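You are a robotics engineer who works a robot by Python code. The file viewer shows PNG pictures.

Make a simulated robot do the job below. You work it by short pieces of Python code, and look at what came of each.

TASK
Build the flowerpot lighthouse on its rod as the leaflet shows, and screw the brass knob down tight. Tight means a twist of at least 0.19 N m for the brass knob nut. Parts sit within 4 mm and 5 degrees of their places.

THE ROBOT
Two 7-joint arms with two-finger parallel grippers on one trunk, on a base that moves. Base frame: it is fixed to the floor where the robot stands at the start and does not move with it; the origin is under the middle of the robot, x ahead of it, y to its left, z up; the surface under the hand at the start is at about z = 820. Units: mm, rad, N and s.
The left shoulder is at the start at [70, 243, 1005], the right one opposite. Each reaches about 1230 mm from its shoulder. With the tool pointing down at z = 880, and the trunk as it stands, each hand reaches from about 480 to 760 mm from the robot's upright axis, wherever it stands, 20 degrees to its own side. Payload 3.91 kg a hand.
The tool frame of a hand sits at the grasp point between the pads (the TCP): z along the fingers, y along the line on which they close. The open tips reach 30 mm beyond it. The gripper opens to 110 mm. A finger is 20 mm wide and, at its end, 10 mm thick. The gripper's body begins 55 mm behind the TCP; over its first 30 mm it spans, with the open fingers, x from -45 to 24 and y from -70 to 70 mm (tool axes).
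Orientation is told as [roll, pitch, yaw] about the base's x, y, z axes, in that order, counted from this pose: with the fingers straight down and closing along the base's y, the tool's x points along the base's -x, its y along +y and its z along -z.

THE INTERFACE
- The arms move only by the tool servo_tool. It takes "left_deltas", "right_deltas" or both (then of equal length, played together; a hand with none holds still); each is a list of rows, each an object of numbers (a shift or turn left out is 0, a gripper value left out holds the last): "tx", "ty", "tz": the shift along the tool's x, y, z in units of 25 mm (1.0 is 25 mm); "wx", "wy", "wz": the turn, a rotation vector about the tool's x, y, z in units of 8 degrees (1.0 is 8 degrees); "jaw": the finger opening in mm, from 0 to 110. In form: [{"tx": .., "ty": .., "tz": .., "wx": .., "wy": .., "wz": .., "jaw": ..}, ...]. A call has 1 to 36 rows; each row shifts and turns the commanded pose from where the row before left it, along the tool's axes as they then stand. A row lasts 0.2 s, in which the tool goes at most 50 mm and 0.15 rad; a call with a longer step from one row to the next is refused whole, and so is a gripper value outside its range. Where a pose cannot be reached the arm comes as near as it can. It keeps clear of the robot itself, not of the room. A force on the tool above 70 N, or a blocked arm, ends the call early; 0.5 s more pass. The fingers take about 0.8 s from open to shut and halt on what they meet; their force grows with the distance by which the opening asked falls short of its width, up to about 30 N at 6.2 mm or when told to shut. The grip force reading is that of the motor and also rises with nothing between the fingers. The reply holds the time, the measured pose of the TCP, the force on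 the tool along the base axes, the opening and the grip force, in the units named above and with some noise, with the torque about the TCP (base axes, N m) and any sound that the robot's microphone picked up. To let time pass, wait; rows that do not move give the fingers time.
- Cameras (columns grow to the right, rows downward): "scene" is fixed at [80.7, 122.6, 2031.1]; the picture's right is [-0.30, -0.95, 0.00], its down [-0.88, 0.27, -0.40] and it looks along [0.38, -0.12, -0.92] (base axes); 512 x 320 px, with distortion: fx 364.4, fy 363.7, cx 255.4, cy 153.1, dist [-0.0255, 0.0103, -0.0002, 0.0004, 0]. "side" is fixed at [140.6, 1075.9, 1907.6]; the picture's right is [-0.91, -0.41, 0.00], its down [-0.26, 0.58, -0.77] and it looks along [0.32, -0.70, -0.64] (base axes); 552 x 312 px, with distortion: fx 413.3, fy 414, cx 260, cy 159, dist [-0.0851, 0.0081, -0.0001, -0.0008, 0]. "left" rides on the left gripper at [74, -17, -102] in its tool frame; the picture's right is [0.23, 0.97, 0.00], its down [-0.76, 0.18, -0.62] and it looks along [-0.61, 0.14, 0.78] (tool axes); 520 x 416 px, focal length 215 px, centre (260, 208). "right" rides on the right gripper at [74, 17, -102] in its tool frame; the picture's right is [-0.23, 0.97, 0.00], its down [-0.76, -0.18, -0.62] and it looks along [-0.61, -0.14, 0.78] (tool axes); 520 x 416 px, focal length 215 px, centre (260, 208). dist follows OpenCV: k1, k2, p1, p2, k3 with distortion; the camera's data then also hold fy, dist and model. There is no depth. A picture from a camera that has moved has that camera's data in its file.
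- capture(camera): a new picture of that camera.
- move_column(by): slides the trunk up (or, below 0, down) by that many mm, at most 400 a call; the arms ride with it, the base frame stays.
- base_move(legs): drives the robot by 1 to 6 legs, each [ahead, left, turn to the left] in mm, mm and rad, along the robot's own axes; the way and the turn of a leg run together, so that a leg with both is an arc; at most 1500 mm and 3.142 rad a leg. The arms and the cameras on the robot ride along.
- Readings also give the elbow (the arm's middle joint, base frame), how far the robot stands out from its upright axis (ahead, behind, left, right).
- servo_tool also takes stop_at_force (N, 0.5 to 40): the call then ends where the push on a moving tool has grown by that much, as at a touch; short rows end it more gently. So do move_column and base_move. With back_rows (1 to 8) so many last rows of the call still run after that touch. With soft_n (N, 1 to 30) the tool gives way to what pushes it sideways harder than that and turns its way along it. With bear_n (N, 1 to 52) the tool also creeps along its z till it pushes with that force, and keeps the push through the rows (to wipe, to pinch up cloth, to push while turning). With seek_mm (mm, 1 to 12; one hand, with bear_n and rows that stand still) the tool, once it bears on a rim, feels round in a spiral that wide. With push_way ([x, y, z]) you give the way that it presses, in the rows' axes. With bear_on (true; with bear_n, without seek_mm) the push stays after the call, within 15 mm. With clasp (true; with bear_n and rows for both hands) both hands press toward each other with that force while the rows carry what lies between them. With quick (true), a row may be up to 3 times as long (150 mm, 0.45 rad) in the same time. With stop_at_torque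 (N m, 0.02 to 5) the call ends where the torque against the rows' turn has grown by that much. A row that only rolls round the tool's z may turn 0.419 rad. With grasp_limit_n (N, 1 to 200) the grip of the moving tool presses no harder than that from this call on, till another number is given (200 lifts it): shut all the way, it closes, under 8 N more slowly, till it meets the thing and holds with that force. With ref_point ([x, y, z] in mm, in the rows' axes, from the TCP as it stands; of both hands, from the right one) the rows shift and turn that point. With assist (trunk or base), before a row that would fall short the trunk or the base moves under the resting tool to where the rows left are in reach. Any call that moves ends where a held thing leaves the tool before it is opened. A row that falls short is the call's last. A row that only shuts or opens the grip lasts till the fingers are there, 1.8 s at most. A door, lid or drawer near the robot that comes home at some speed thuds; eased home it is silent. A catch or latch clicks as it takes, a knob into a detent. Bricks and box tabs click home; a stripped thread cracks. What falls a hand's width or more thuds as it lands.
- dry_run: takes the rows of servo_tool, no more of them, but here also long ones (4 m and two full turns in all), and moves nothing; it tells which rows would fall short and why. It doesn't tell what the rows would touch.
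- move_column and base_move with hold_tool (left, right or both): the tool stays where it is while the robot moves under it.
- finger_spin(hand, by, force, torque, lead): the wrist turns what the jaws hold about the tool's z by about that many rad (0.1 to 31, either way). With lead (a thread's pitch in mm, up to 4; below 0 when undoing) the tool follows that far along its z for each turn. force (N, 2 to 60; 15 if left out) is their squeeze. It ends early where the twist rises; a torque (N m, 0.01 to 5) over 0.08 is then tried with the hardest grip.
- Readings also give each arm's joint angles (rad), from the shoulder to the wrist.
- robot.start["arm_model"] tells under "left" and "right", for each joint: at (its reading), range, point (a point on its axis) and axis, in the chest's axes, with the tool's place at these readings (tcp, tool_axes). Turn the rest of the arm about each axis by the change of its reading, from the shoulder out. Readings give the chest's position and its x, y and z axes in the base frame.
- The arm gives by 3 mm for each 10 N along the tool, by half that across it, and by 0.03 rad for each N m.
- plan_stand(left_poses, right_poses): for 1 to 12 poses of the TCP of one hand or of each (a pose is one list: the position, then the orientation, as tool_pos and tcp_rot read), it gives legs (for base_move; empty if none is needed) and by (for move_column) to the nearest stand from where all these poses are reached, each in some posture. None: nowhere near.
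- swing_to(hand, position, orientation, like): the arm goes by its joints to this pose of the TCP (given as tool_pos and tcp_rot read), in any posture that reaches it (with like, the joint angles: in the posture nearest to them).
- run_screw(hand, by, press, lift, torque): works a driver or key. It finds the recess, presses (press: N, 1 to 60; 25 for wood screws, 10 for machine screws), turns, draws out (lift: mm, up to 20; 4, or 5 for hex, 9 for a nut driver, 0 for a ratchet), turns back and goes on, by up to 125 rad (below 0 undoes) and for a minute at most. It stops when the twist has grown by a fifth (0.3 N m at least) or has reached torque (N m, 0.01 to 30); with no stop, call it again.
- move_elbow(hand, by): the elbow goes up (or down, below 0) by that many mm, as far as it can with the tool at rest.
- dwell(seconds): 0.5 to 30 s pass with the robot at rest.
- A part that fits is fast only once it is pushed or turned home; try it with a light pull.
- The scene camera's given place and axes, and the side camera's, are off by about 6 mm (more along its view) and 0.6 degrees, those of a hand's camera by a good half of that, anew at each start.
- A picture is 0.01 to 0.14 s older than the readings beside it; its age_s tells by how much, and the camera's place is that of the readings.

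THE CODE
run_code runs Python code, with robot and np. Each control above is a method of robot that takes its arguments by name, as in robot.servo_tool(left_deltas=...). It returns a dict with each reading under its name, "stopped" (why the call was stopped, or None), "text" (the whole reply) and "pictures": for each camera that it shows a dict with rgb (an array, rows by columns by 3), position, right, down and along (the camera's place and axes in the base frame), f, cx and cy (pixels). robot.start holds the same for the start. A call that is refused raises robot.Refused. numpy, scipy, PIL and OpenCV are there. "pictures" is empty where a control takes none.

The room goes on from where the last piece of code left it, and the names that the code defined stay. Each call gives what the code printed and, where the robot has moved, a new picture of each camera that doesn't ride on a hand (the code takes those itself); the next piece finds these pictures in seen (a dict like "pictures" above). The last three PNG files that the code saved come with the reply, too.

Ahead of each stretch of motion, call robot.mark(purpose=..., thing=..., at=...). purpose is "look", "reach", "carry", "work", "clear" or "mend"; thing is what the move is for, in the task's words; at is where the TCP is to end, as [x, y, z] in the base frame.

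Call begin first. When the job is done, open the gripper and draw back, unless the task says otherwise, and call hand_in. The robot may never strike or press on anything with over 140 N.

Request:
begin()

```text
The code runs in /workdir/runs/start0.
clock: 0.0
left_tool_pos: [637.5, 76.8, 1093.4]
left_tcp_rot: [0.001, 0.001, 0.0]
left_force: [-0.5, 0.9, -0.6]
left_ft_torque: [0.02, -0.01, 0.02]
left_gripper_width: 110.0
left_finger_force: 0.0
left_joint angles: [1.665, 0.595, -1.107, 1.953, 1.85, -2.011, 1.438]
left_elbow: [532.7, 518.0, 1064.6]
right_tool_pos: [643.1, -546.1, 1069.8]
right_tcp_rot: [0.0, 0.001, 0.0]
right_force: [0.0, -0.4, -1.0]
right_ft_torque: [0.01, 0.02, -0.02]
right_gripper_width: 109.9
right_finger_force: 0.0
right_joint angles: [1.735, 1.312, -1.248, 1.843, -1.395, 2.014, -2.566]
right_elbow: [241.4, -755.0, 1048.6]
trunk travel left (down, up): [-450.0, 490.0]
robot x, y, heading: [0.9, -0.5, -0.001]
stands out: [709.0, 270.0, 607.0, 845.0]
chest position: [9.0, -2.4, 1004.2]
chest axes: [[1.0, 0.0, -0.0085], [0.0, 1.0, 0.0028], [0.0085, -0.0028, 1.0]]
at 0 s; pictures: scene, side
```

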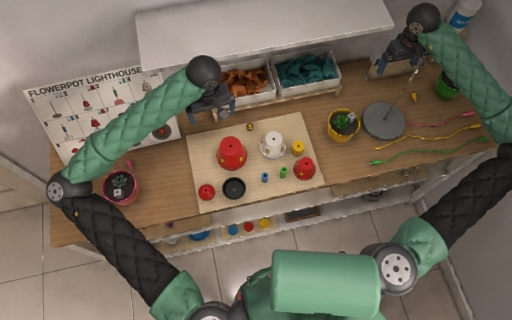

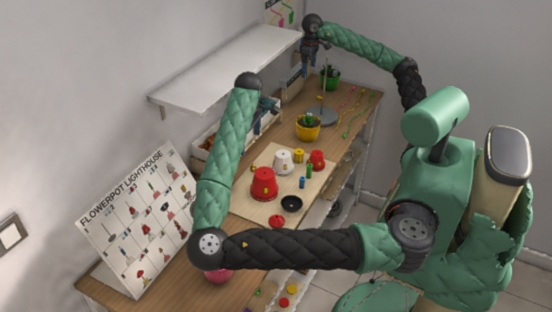

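```python
from PIL import Image
import cv2, json
print(robot.start.keys())
print(robot.start["arm_model"])
def save(name,rgb,s=2,box=None):
    im=Image.fromarray(np.asarray(rgb).astype(np.uint8))
    if box: im=im.crop(box)
    im=im.resize((int(im.width*s),int(im.height*s)),Image.LANCZOS); im.save(name)
L=robot.capture(camera="left"); R=robot.capture(camera="right")
print(L.keys(), L["pictures"].keys())
print({k:v for k,v in L["pictures"]["left"].items() if k!="rgb"})
print({k:v for k,v in robot.start["pictures"]["scene"].items() if k!="rgb"})
save("l.png",L["pictures"]["left"]["rgb"]); save("r.png",R["pictures"]["right"]["rgb"])
save("s.png",robot.start["pictures"]["scene"]["rgb"],3)
```

```text
dict_keys(['stopped', 'text', 'clock', 'left_tool_pos', 'left_tcp_rot', 'left_force', 'left_ft_torque', 'left_gripper_width', 'left_finger_force', 'left_joint angles', 'left_elbow', 'right_tool_pos', 'right_tcp_rot', 'right_force', 'right_ft_torque', 'right_gripper_width', 'right_finger_force', 'right_joint angles', 'right_elbow', 'trunk travel left (down, up)', 'robot x, y, heading', 'stands out', 'chest position', 'chest axes', 'pictures', 'arm_model'])
{'left': {'at': [1.66504, 0.59533, -1.10741, 1.95267, 1.8497, -2.01027, 1.4378], 'range': [[-1.15192, 2.96706], [-0.40143, 2.56563], [-2.56563, 2.56563], [0.03491, 2.51327], [-2.86234, 2.86234], [-2.00713, 2.00713], [-3.00197, 3.00197]], 'point': [[61.5, 158.6, 0.8], [61.5, 245.3, 0.6], [195.1, 336.3, 14.1], [523.7, 521.2, 64.1], [576.5, 387.4, 142.8], [615.0, 83.5, 289.2], [615.9, 83.3, 234.2]], 'axis': [[0.0, -1.0, 0.0028], [-0.1025, 0.0027, 0.9947], [-0.8236, -0.561, -0.0833], [0.3411, -0.3725, -0.8631], [-0.1136, 0.8951, -0.4312], [-0.991, -0.1331, -0.0153], [-0.016, 0.0042, 0.9999]], 'slides': [False, False, False, False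, False, False, False], 'tcp': [618.1, 82.7, 99.2], 'tool_axes': [[-0.9999, -0.0005, -0.016], [-0.0004, 1.0, -0.0042], [0.016, -0.0042, -0.9999]]}, 'right': {'at': [1.73416, 1.31284, -1.24808, 1.84289, -1.39417, 2.01463, -2.56546], 'range': [[-1.15192, 2.96706], [-0.40143, 2.56563], [-2.56563, 2.56563], [0.03491, 2.51327], [-2.86234, 2.86234], [-2.00713, 2.00713], [-3.00197, 3.00197]], 'point': [[61.5, -153.1, 1.7], [61.5, -239.7, 1.9], [102.2, -396.6, 9.4], [228.9, -753.5, 44.3], [366.2, -706.8, 120.8], [621.0, -539.0, 269.8], [621.8, -539.3, 214.8]], 'axis': [[0.0, -1.0, 0.0028], [0.171, -0.0027, -0.9853], [0.2513, -0.9668, 0.0463], [-0.4643, -0.0785, 0.8822], [0.7504, 0.4941, 0.439], [-0.5447, 0.8386, -0.0128], [0.0159, -0.005, -0.9999]], 'slides': [False, False, False, False, False, False, False], 'tcp': [624.0, -540.0, 79.8], 'tool_axes': [[-0.9999, 0.0, -0.0159], [0.0, 1.0, -0.005], [0.0159, -0.005, -0.9999]]}}
dict_keys(['stopped', 'text', 'taken', 'pictures']) dict_keys(['left'])
{'position': array([ 560.8,   58.8, 1193.3]), 'right': array([-0.2285,  0.9735,  0.0022]), 'down': array([0.7615, 0.1774, 0.6235]), 'along': array([ 0.6066,  0.1441, -0.7819]), 'f': 214.7, 'cx': 260.0, 'cy': 208.0, 'age_s': 0.047}
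{'position': array([  80.7,  122.6, 2031.1]), 'right': array([-0.2984, -0.9544,  0.    ]), 'down': array([-0.8757,  0.2738, -0.3977]), 'along': array([ 0.3796, -0.1187, -0.9175]), 'f': 364.4, 'cx': 255.4, 'cy': 153.1, 'fy': 363.7, 'dist': array([-0.0255,  0.0103, -0.0002,  0.0004,  0.    ]), 'model': 'radial', 'age_s': 0.031}
at 0 s; pictures: l.png, r.png, s.png
```

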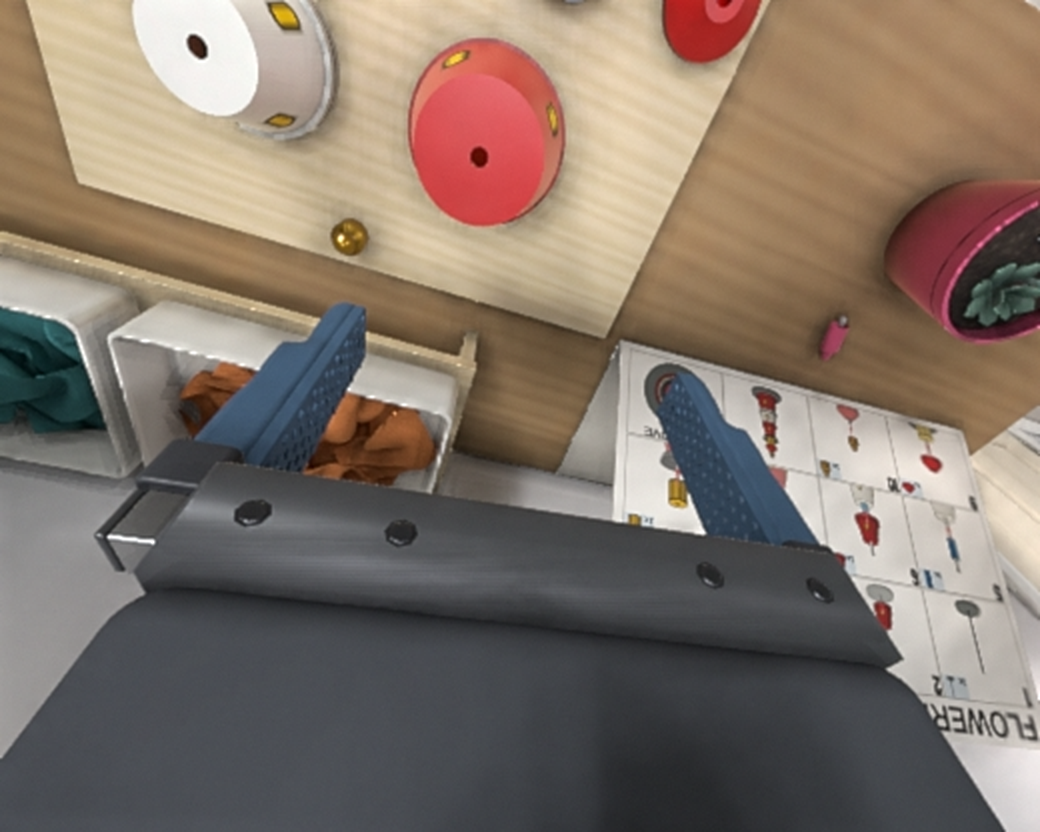

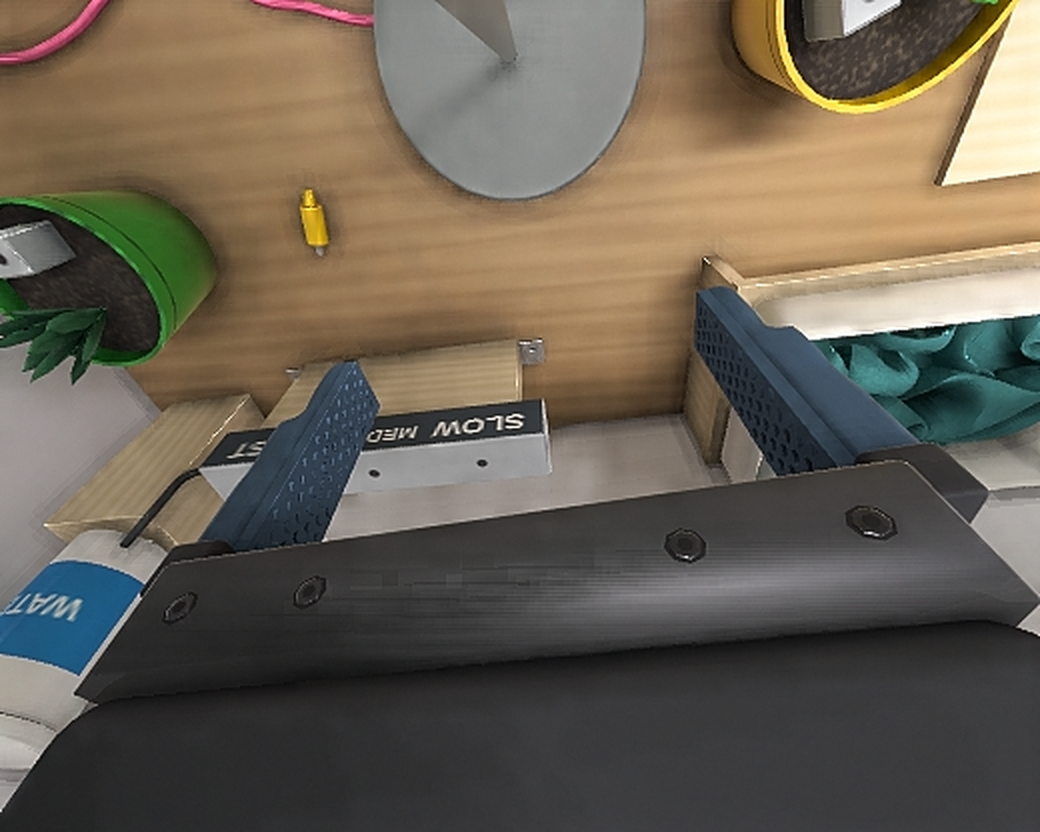

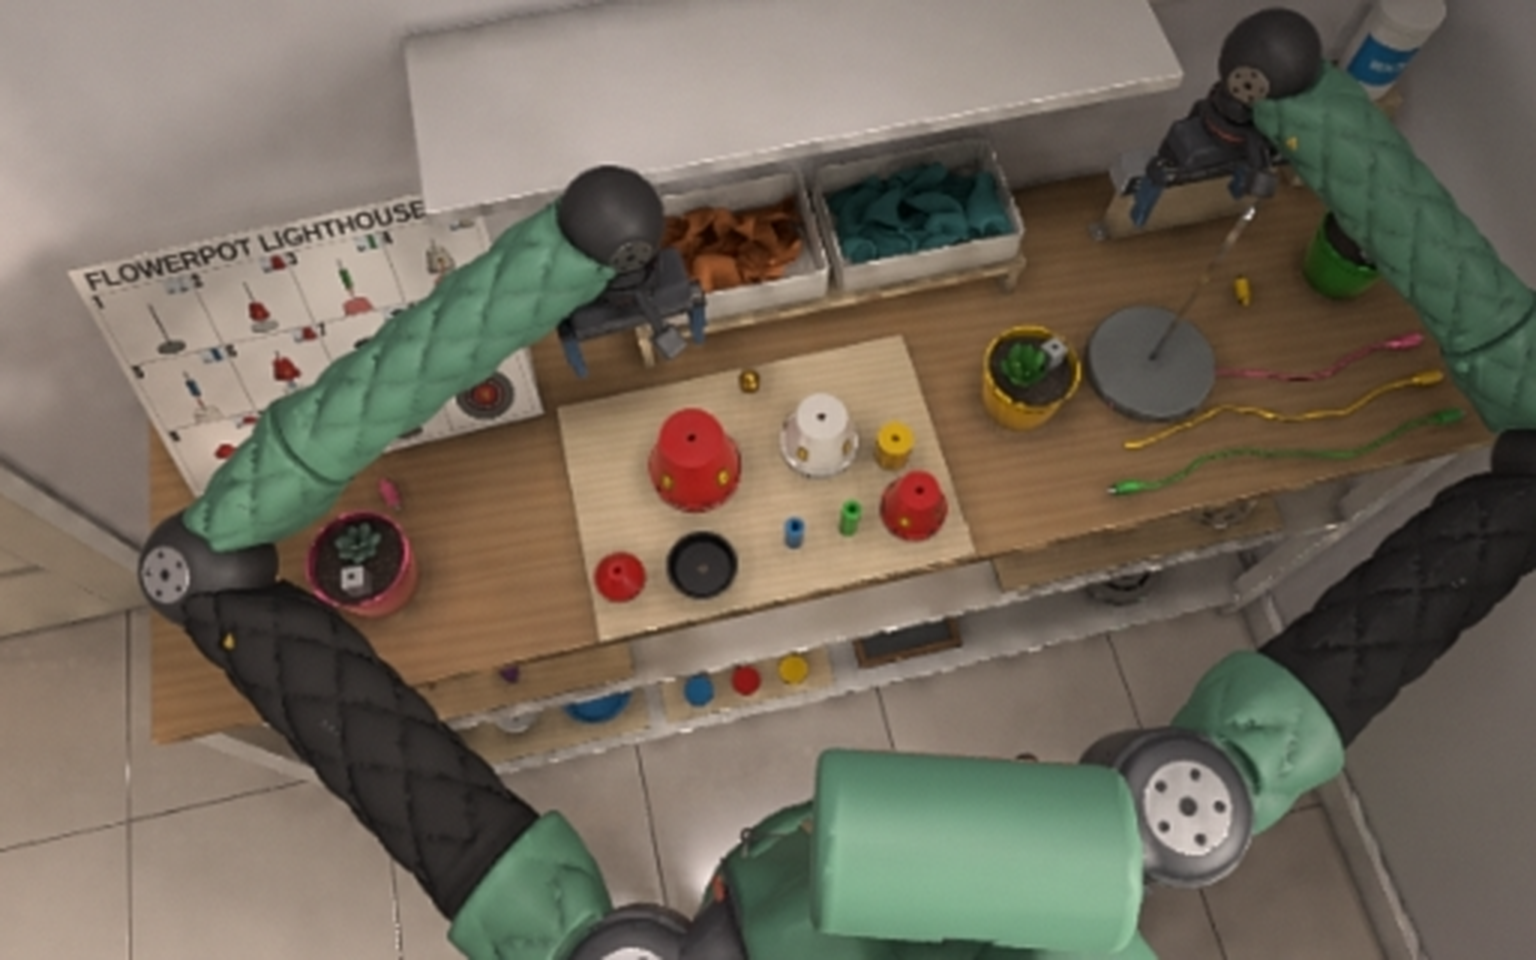

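```python
def avg(cam,n=12):
    ps=[robot.capture(camera=cam)["pictures"][cam] for _ in range(n)]
    p=dict(ps[-1]); p["rgb"]=np.mean([q["rgb"].astype(float) for q in ps],0)
    return p
S0=avg("scene"); D0=avg("side"); L0=avg("left"); R0=avg("right")
save("d.png",D0["rgb"],7,(60,130,220,310))
save("d2.png",D0["rgb"],6,(220,30,400,240))
save("l.png",L0["rgb"][::-1,::-1],5,(0,30,240,260))
print(robot.capture(camera="left")["text"])
```

```text
taken
at 0 s; pictures: d.png, d2.png, l.png
```

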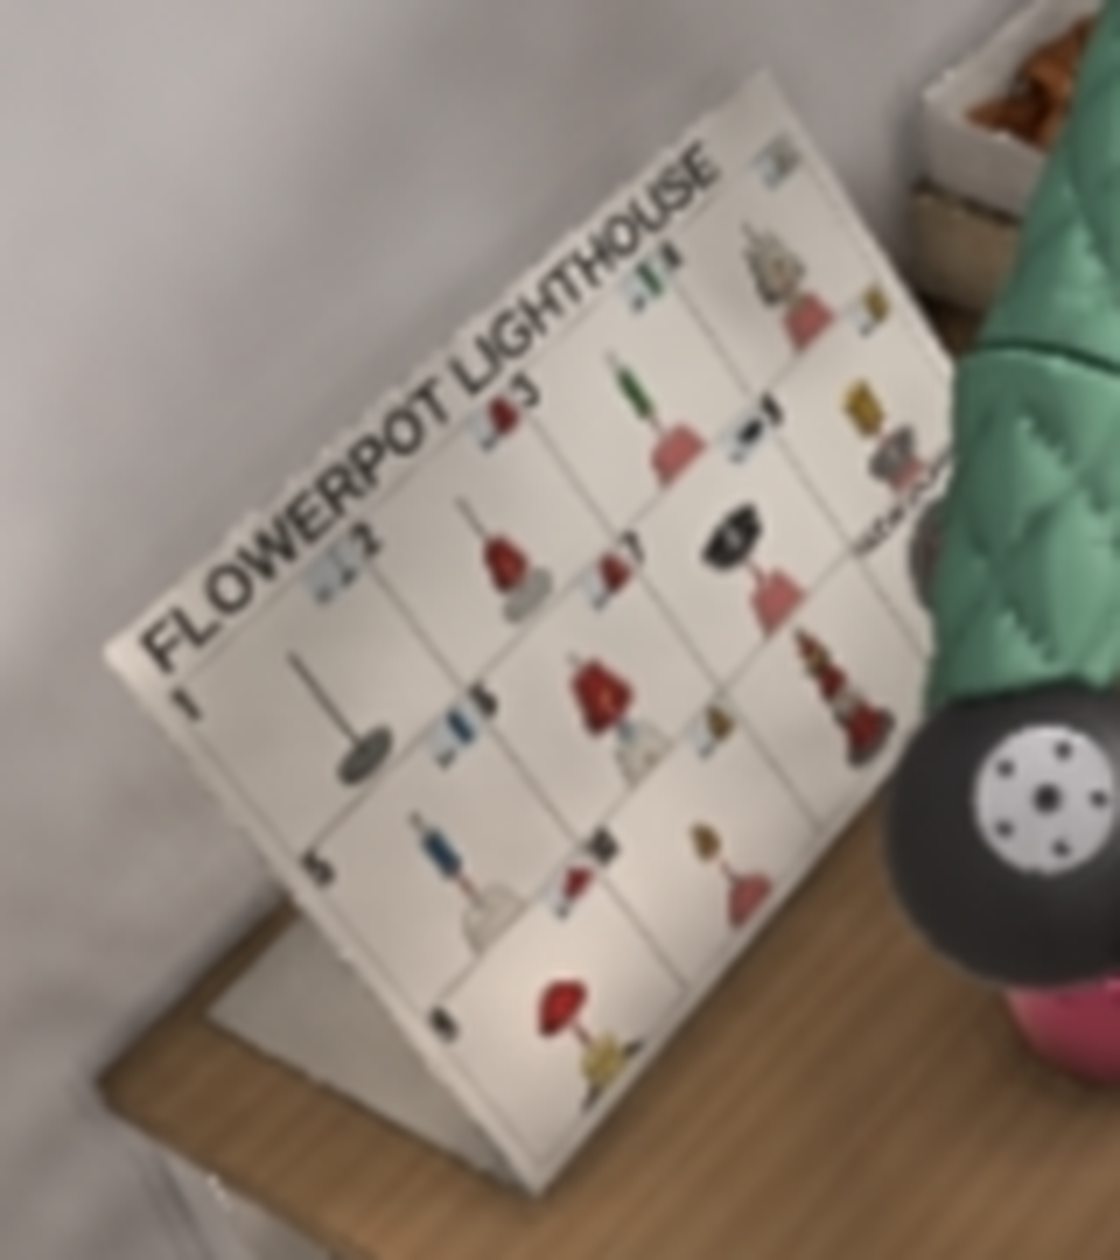

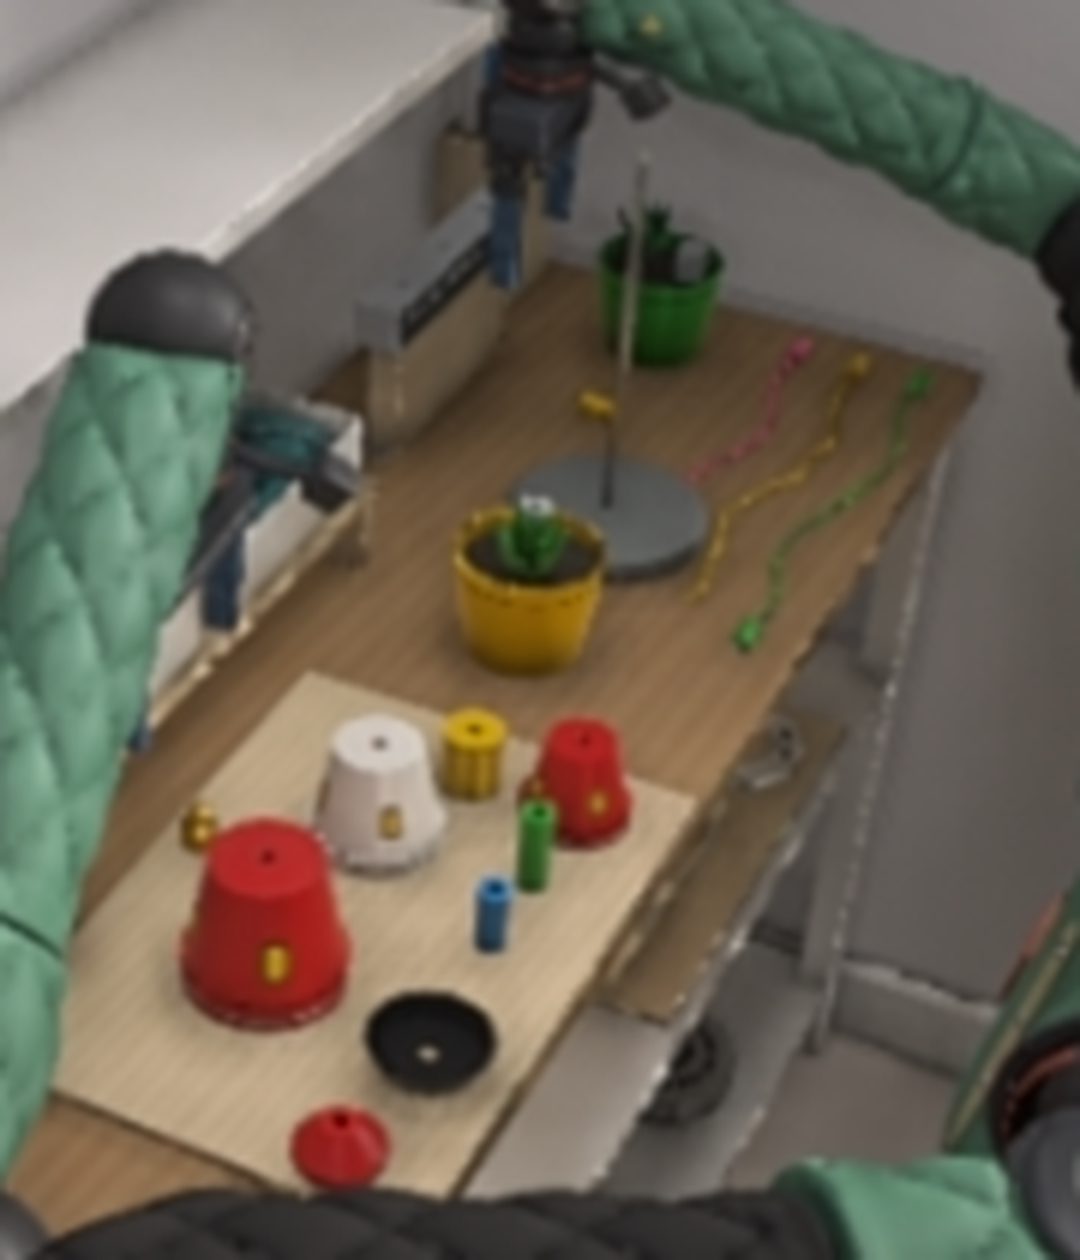

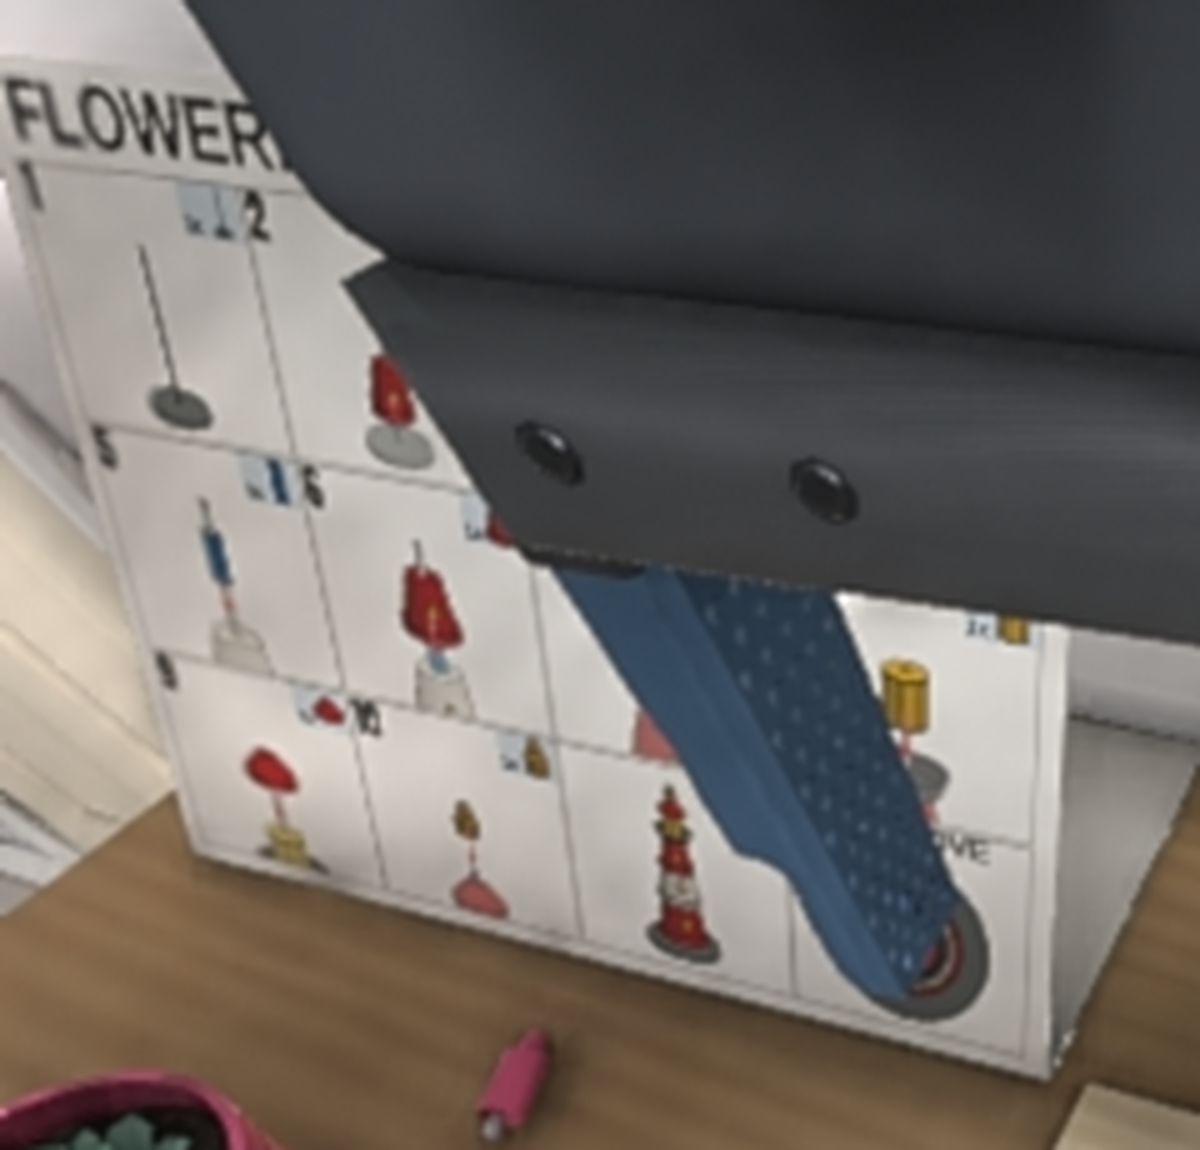

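```python
from PIL import ImageDraw
def grid(name,p,box,s,step=10,marks=None):
    rgb=p["rgb"] if isinstance(p,dict) else p
    im=Image.fromarray(np.clip(rgb,0,255).astype(np.uint8)).crop(box)
    im=im.resize((int(im.width*s),int(im.height*s)),Image.BICUBIC)
    d=ImageDraw.Draw(im)
    for x in range((box[0]//step+1)*step,box[2],step):
        X=(x-box[0]+0.5)*s; d.line([(X,0),(X,8)],fill=(0,255,255)); d.text((X+2,8),str(x),fill=(0,255,255))
    for y in range((box[1]//step+1)*step,box[3],step):
        Y=(y-box[1]+0.5)*s; d.line([(0,Y),(8,Y)],fill=(0,255,255)); d.text((10,Y-5),str(y),fill=(0,255,255))
    for x in range((box[0]//step+1)*step,box[2],step):
        for y in range((box[1]//step+1)*step,box[3],step):
            X=(x-box[0]+0.5)*s;Y=(y-box[1]+0.5)*s; d.point([(X,Y),(X+1,Y),(X,Y+1),(X-1,Y),(X,Y-1)],fill=(0,255,255))
    if marks is not None:
        for m in marks:
            X=(m[0]-box[0]+0.5)*s;Y=(m[1]-box[1]+0.5)*s; d.ellipse([X-1.5,Y-1.5,X+1.5,Y+1.5],fill=(255,0,255))
    im.save(name)
def Kd(p):
    K=np.array([[p["f"],0,p["cx"]],[0,p.get("fy",p["f"]),p["cy"]],[0,0,1.]]); return K,np.array(p.get("dist",np.zeros(5)),float)
def Rc(p): return np.array([p["right"],p["down"],p["along"]],float)
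def ray(p,uv):
    K,d=Kd(p); n=cv2.undistortPoints(np.array([[uv]],float),K,d)[0,0]
    v=Rc(p).T@np.array([n[0],n[1],1]); return v/np.linalg.norm(v)
def atz(p,uv,z):
    v=ray(p,uv); return p["position"]+v*(z-p["position"][2])/v[2]
def proj(p,P):
    P=np.atleast_2d(np.array(P,float)); K,d=Kd(p); c=(P-p["position"])@Rc(p).T
    return cv2.projectPoints(c,np.zeros(3),np.zeros(3),K,d)[0][:,0]
def tri(*obs):
    A=np.zeros((3,3));b=np.zeros(3)
    for p,uv in obs:
        v=ray(p,uv);M=np.eye(3)-np.outer(v,v);A+=M;b+=M@p["position"]
    X=np.linalg.solve(A,b)
    return X,[np.round(proj(p,X)[0]-uv,1) for p,uv in obs]
grid("a.png",S0,(180,105,330,220),9)
grid("b.png",D0,(220,130,345,240),10)
grid("c.png",S0,(320,50,440,150),10)
```

```text
at 0 s; pictures: a.png, b.png, c.png
```

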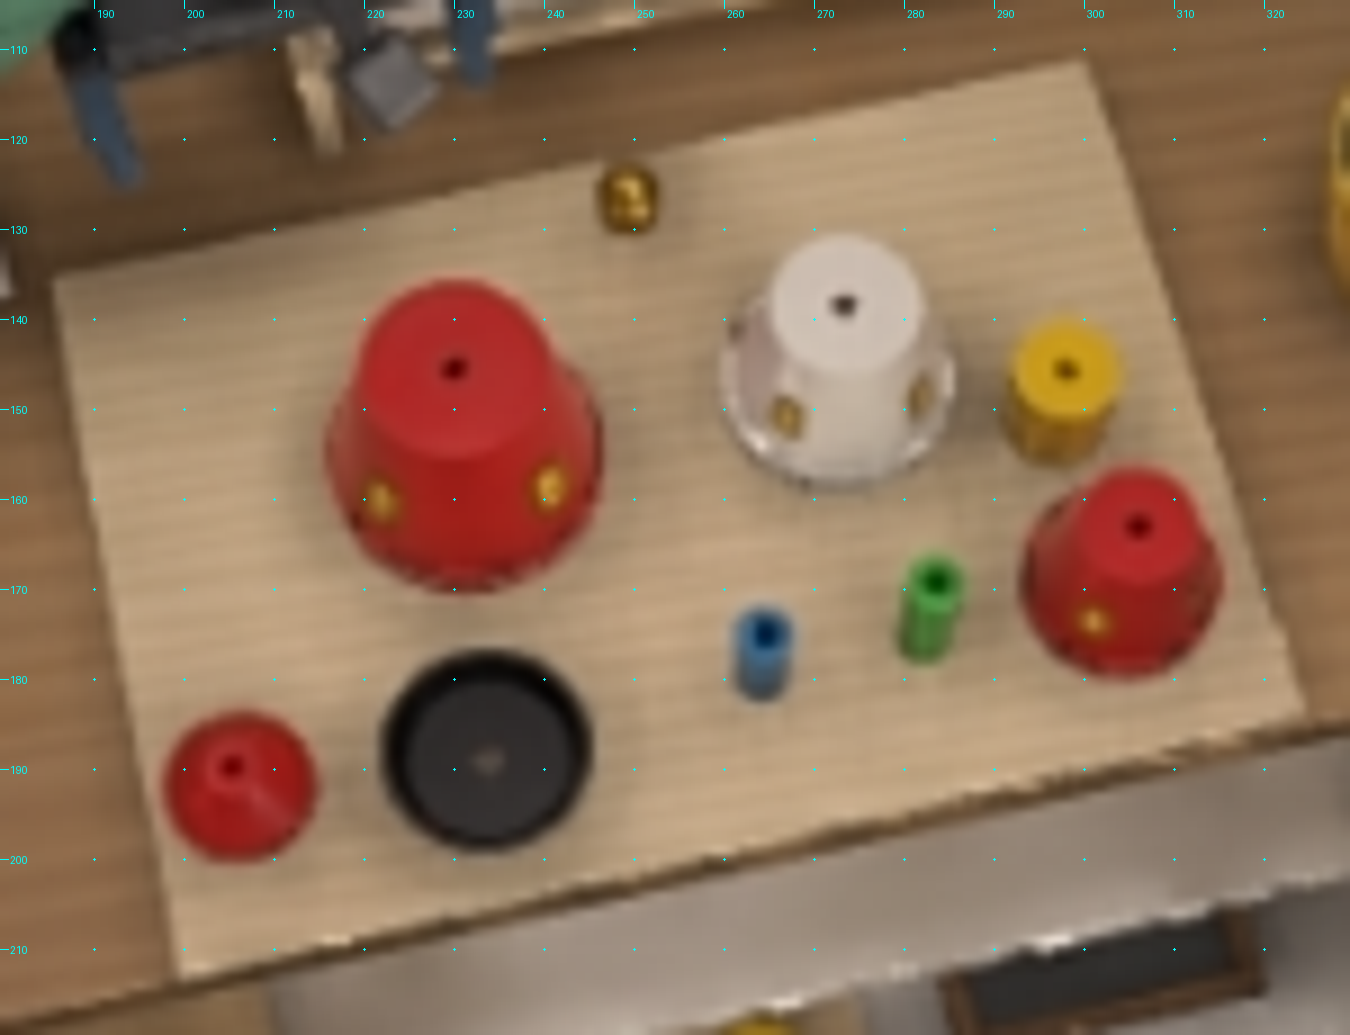

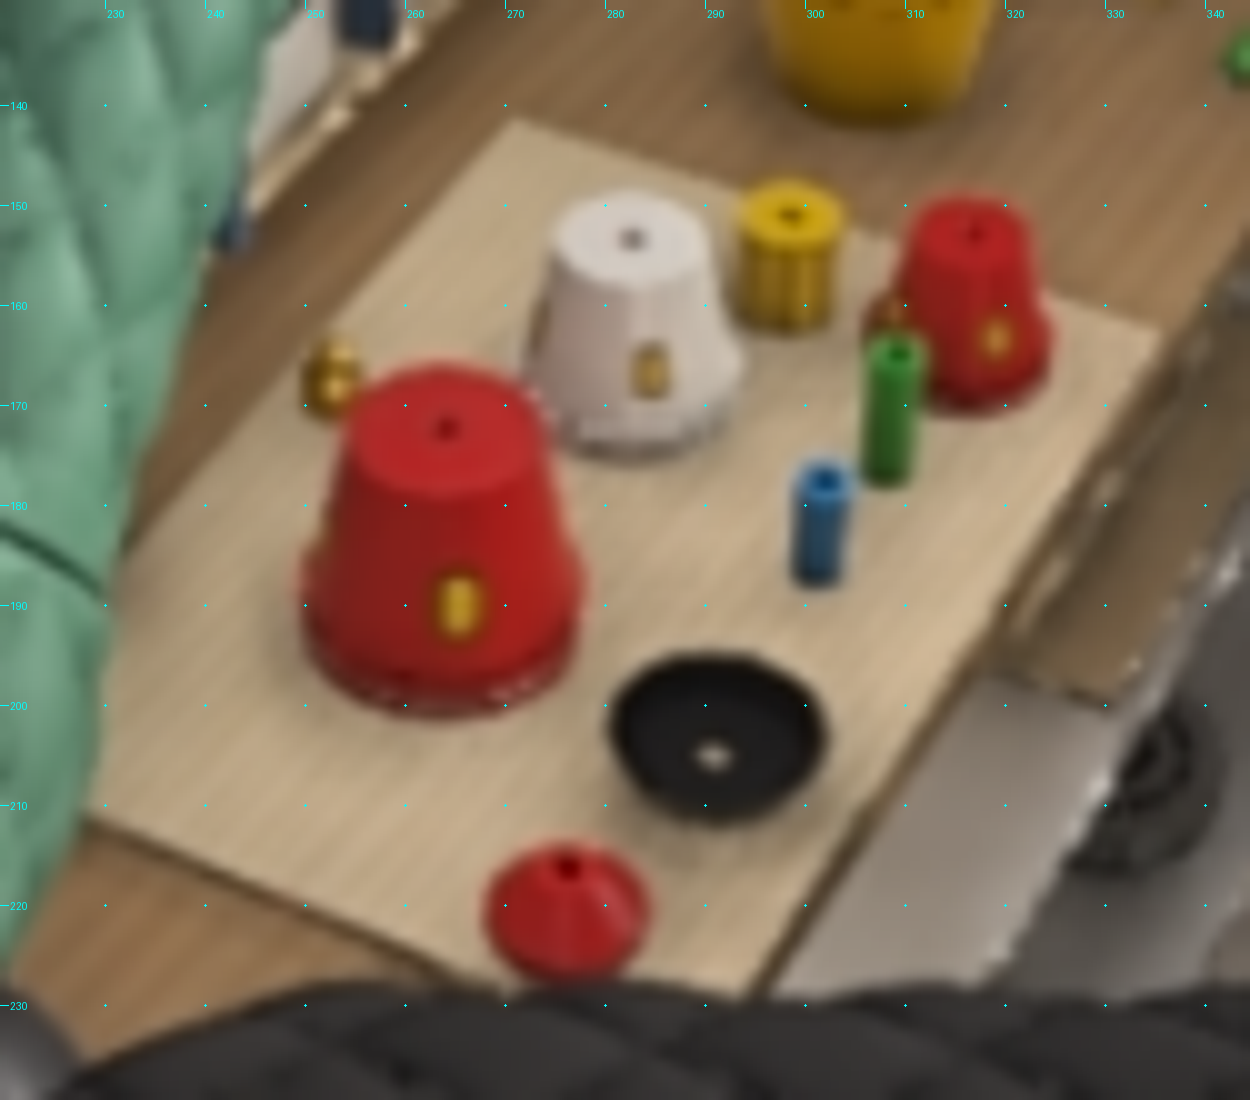

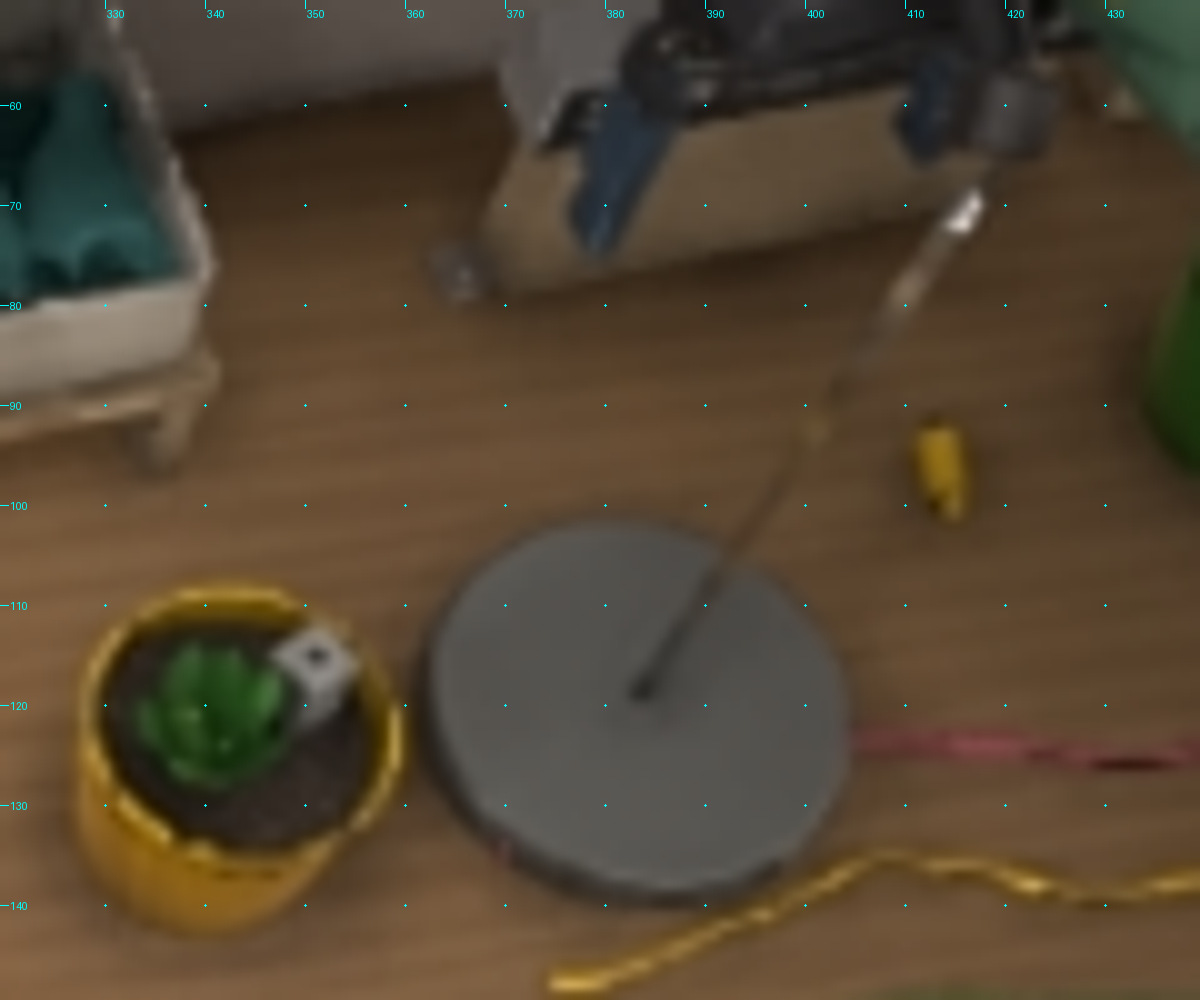

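```python
grid("a.png",D0,(285,35,375,145),10)
grid("b.png",L0,(20,0,400,200),4,20)
grid("c.png",R0,(130,0,520,200),4,20)
```

```text
at 0 s; pictures: a.png, b.png, c.png
```

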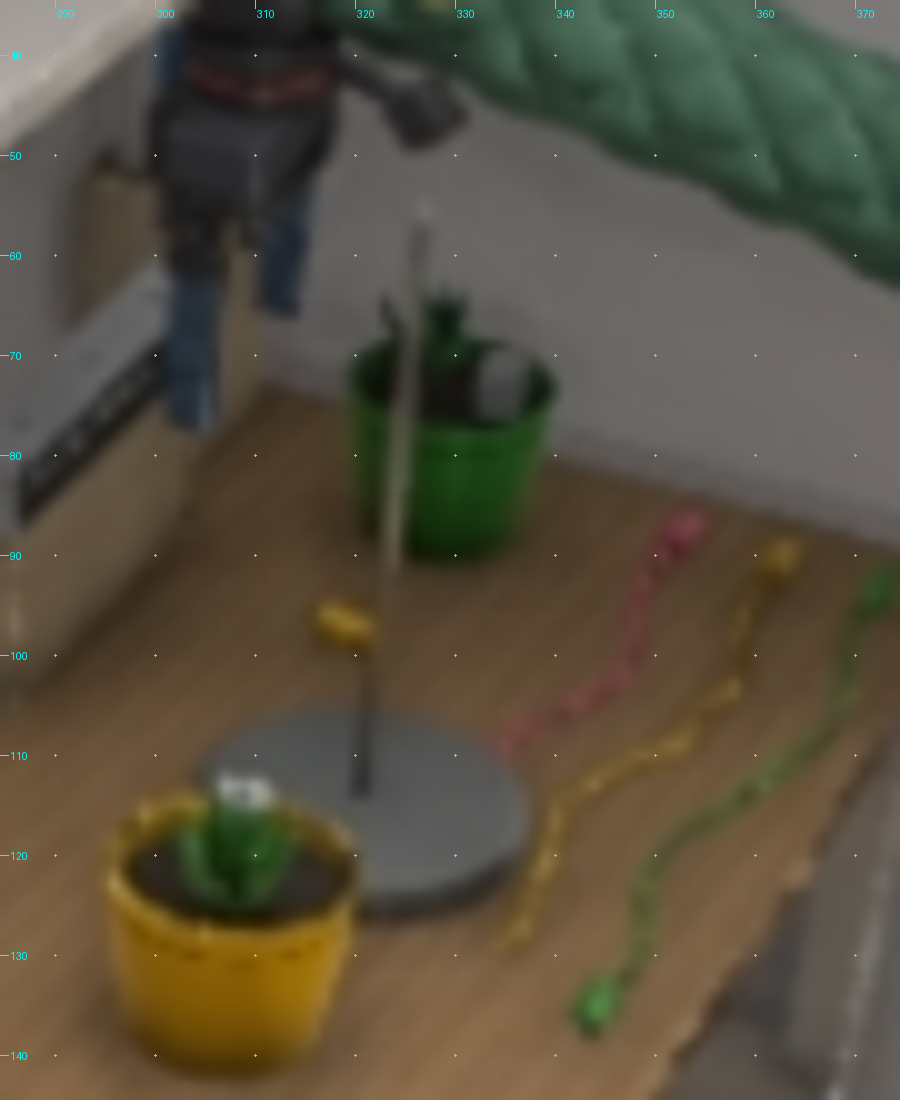

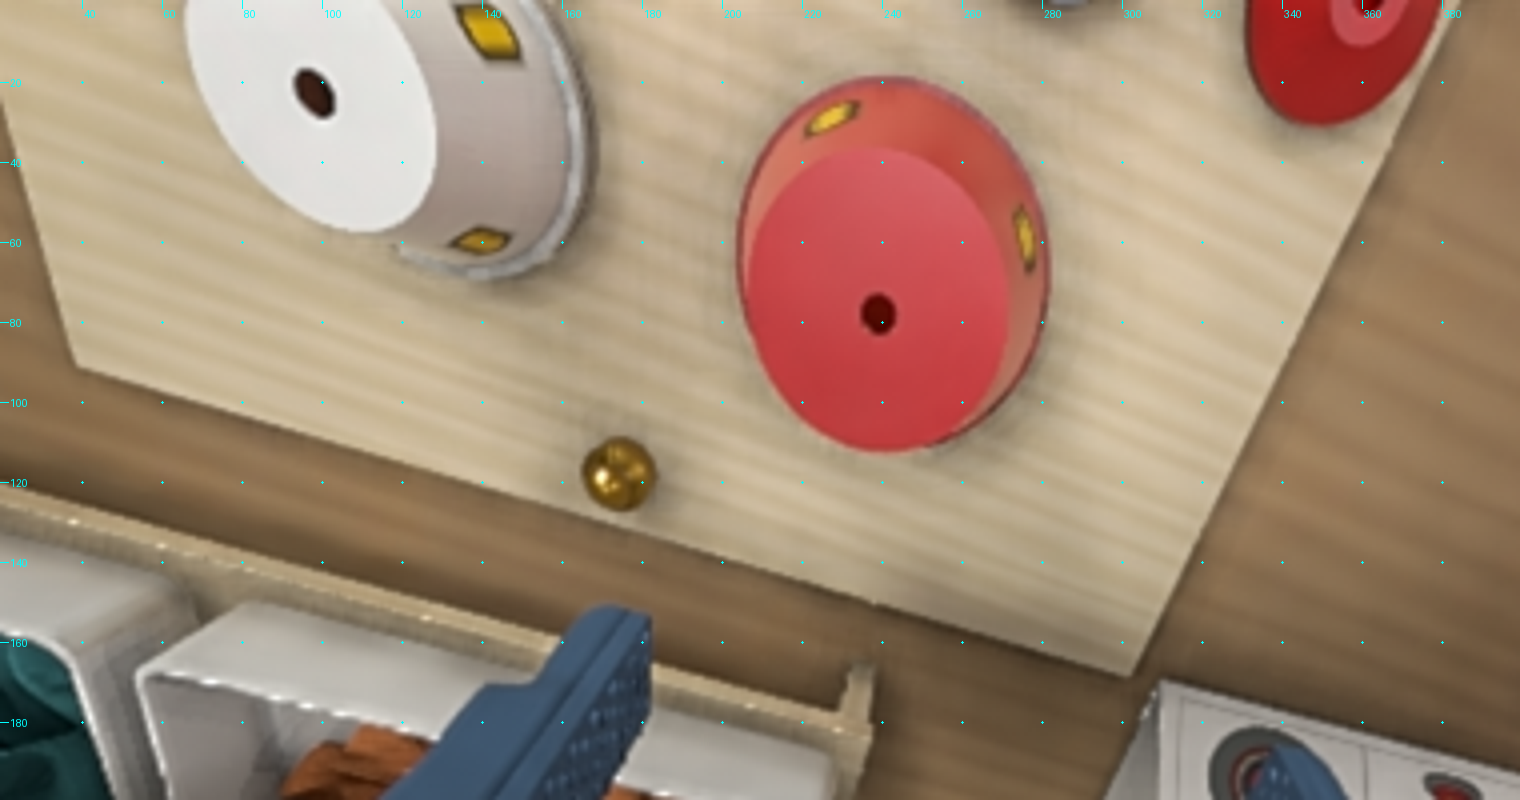

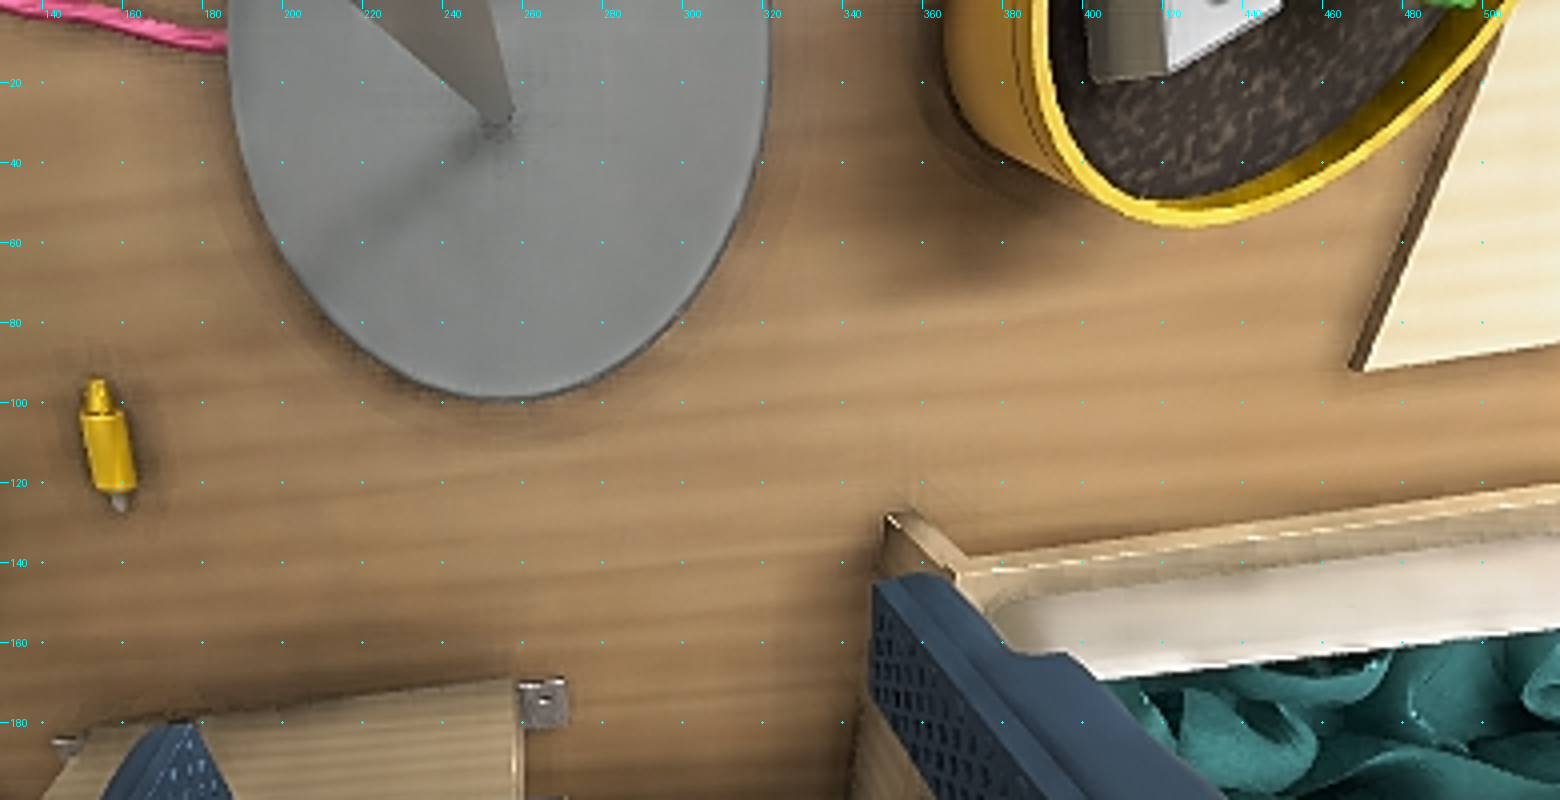

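```python
from scipy.optimize import least_squares
from scipy.spatial.transform import Rotation as Rot
obs0={
"big":dict(S=(230.0,145.5),D=(264.2,172.2),L=(239,77.7)),
"white":dict(S=(273.4,138.4),D=(282.6,153.2),L=(98,22.7)),
"yellow":dict(S=(298,145.6),D=(298.6,151)),
"small":dict(S=(306,163),D=(317,152.7)),
"green":dict(S=(283.5,169.1),D=(309.3,164.8)),
"blue":dict(S=(264.6,174.9),D=(302.1,177.5)),
"dish":dict(S=(233.7,189.1),D=(290.8,205)),
"roof":dict(S=(205.3,189.7),D=(276.3,216.1)),
"knob":dict(S=(249.3,126.5),D=(252.8,167.3),L=(174.2,117.8)),
"cFR":dict(S=(300.2,111.2),D=(270.8,141.3),L=(38.3,91),R=(470.5,92)),
"cNR":dict(S=(324.7,183.7),D=(335.7,162.3)),
"cFL":dict(S=(185.2,135),L=(302.2,168.3)),
"rodb":dict(S=(383.6,118.6),D=(320.5,114),R=(253.5,27)),
"rodt":dict(S=(416.5,69.5),D=(326.8,55)),
"plug":dict(S=(413.5,96),D=(319,96.8),R=(156.5,112)),
"brk":dict(S=(365.6,76.7),R=(265.5,175)),
}
cams=dict(S=S0,D=D0,L=L0,R=R0)
for k,o in obs0.items():
    X,e=tri(*[(cams[c],uv) for c,uv in o.items()]); print(k,X.round(1),e)
def adj(p,d):
    q=dict(p); Rm=Rot.from_rotvec(d[3:]).as_matrix(); 
    M=Rc(p); q["position"]=p["position"]+M.T@d[:3]
    M2=(M.T@Rm).T
    q["right"],q["down"],q["along"]=M2; return q
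names=list(obs0); X0=np.array([tri(*[(cams[c],uv) for c,uv in obs0[k].items()])[0] for k in names])
sig=dict(S=[3,3,6,.006,.006,.006],D=[3,3,6,.006,.006,.006],L=[2,2,3,.004,.004,.004],R=[2,2,3,.004,.004,.004])
def res(x):
    r=[];cs={}
    for i,c in enumerate("SDLR"):
        d=x[6*i:6*i+6]; cs[c]=adj(cams[c],d*np.array(sig[c])); r+=list(d)
    X=x[24:].reshape(-1,3)
    for k,P in zip(names,X):
        for c,uv in obs0[k].items(): r+=list((proj(cs[c],P)[0]-uv)/(0.3 if c in "SD" else 0.6))
    i=names.index
    r+=list((X[i("rodb"),:2]-X[i("rodt"),:2])/1.0)
    r+=[(X[i("cFR"),2]-X[i("cNR"),2])/1,(X[i("cFR"),2]-X[i("cFL"),2])/1]
    return np.array(r)
sol=least_squares(res,np.r_[np.zeros(24),X0.ravel()],loss="soft_l1")
print(sol.cost, sol.x[:24].reshape(4,6).round(2))
P0={k:v for k,v in zip(names,sol.x[24:].reshape(-1,3))}
for k,v in P0.items(): print(k,v.round(1))
cadj={c:sol.x[6*i:6*i+6]*np.array(sig[c]) for i,c in enumerate("SDLR")}
Sa,Da,La,Ra=[adj(cams[c],cadj[c]) for c in "SDLR"]
```

```text
big [594.7  47.3 916.8] [array([ 1.2, -0.6]), array([-1.5, -0.2]), array([ 3.2, -5.5])]
white [ 582.4 -102.5  900.9] [array([ 0.9, -0.2]), array([-1.4, -0.5]), array([ 2.2, -5.8])]
yellow [ 539.4 -177.9  871.5] [array([0.3, 1. ]), array([-0.8, -0.5])]
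small [ 463.1 -177.   888.8] [array([0.3, 1.2]), array([-0.9, -0.5])]
green [467.  -98.  885.4] [array([0.3, 0.9]), array([-0.7, -0.4])]
blue [471.4 -32.9 871.8] [array([0.2, 0.8]), array([-0.6, -0.4])]
dish [469.7  79.  829.7] [array([0.1, 0.3]), array([-0.2, -0.1])]
roof [488.3 172.  854.8] [array([0.1, 0.2]), array([-0.2, -0.1])]
knob [683.3 -45.6 838.7] [array([ 0.9, -0.4]), array([-1.1, -0.7]), array([ 2.6, -3.1])]
cFR [ 694.5 -249.   826.6] [array([ 0.4, -0.2]), array([-1.4, -1.1]), array([ 2. , -3.4]), array([ 0.1, -2.1])]
cNR [ 393.4 -229.3  822.7] [array([0.3, 1. ]), array([-0.8, -0.4])]
cFL [748.6 194.7 788.3] [array([-0.2, -0.5]), array([ 0., -1.])]
rodb [ 559.5 -533.2  832.6] [array([0.9, 1.9]), array([-1.1, -0.7]), array([1.4, 1.5])]
rodt [ 559.8 -532.2 1135.5] [array([0.5, 2.4]), array([-1.4, -1.1])]
plug [ 621.5 -700.2  820. ] [array([2. , 1.5]), array([-1.4, -0.7]), array([ 3.3, -0.4])]
brk [ 781.4 -567.1  796.4] [array([0. , 0.1]), array([0. , 0.3])]
9.552286106133634 [[-0.01 -0.15  0.36  0.73  0.93  1.58]
 [-0.19  0.08 -0.33  1.28 -0.28 -0.66]
 [-0.11 -0.02 -3.27 -0.12 -0.09  0.1 ]
 [ 0.12 -0.16  0.89 -0.08  0.29 -0.46]]
big [594.   43.4 927.9]
white [ 581.6 -105.8  911.6]
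yellow [ 542.6 -184.6  880. ]
small [ 466.  -182.4  898.6]
green [ 470.3 -104.1  894.1]
blue [475.1 -39.6 879.7]
dish [474.1  71.6 836.4]
roof [493.4 164.  859.9]
knob [683.7 -51.3 846.1]
cFR [ 694.6 -255.9  833.7]
cNR [ 396.1 -233.7  833.9]
cFL [728.1 181.2 833.7]
rodb [ 560.  -534.5  847.5]
rodt [ 560.1 -534.9 1147. ]
plug [ 619.5 -694.6  839.2]
brk [ 765.3 -563.7  824.8]
at 0 s; pictures: none, as the robot has not moved
```

```python
grid("a.png",S0,(0,0,512,320),3,20)
grid("b.png",D0,(0,0,552,312),3,20)
print({k:v for k,v in R0.items() if k!="rgb"})
for i in range(4):
    print(robot.capture(camera="right")["pictures"]["right"]["position"], robot.capture(camera="left")["pictures"]["left"]["position"])
print([m for m in dir(robot) if not m.startswith("_")])
```

```text
{'position': array([ 569.3, -529. , 1172.3]), 'right': array([ 2.263e-01,  9.741e-01, -4.000e-04]), 'down': array([ 0.7629, -0.177 ,  0.6218]), 'along': array([ 0.6057, -0.1411, -0.7832]), 'f': 214.7, 'cx': 260.0, 'cy': 208.0, 'age_s': 0.047}
[ 569.3 -529.  1172.3] [ 560.8   58.8 1193.3]
[ 569.3 -529.  1172.3] [ 560.8   58.8 1193.3]
[ 569.3 -529.  1172.3] [ 560.8   58.8 1193.3]
[ 569.3 -529.  1172.3] [ 560.8   58.8 1193.3]
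['Refused', 'start']
at 0 s; pictures: a.png, b.png
```

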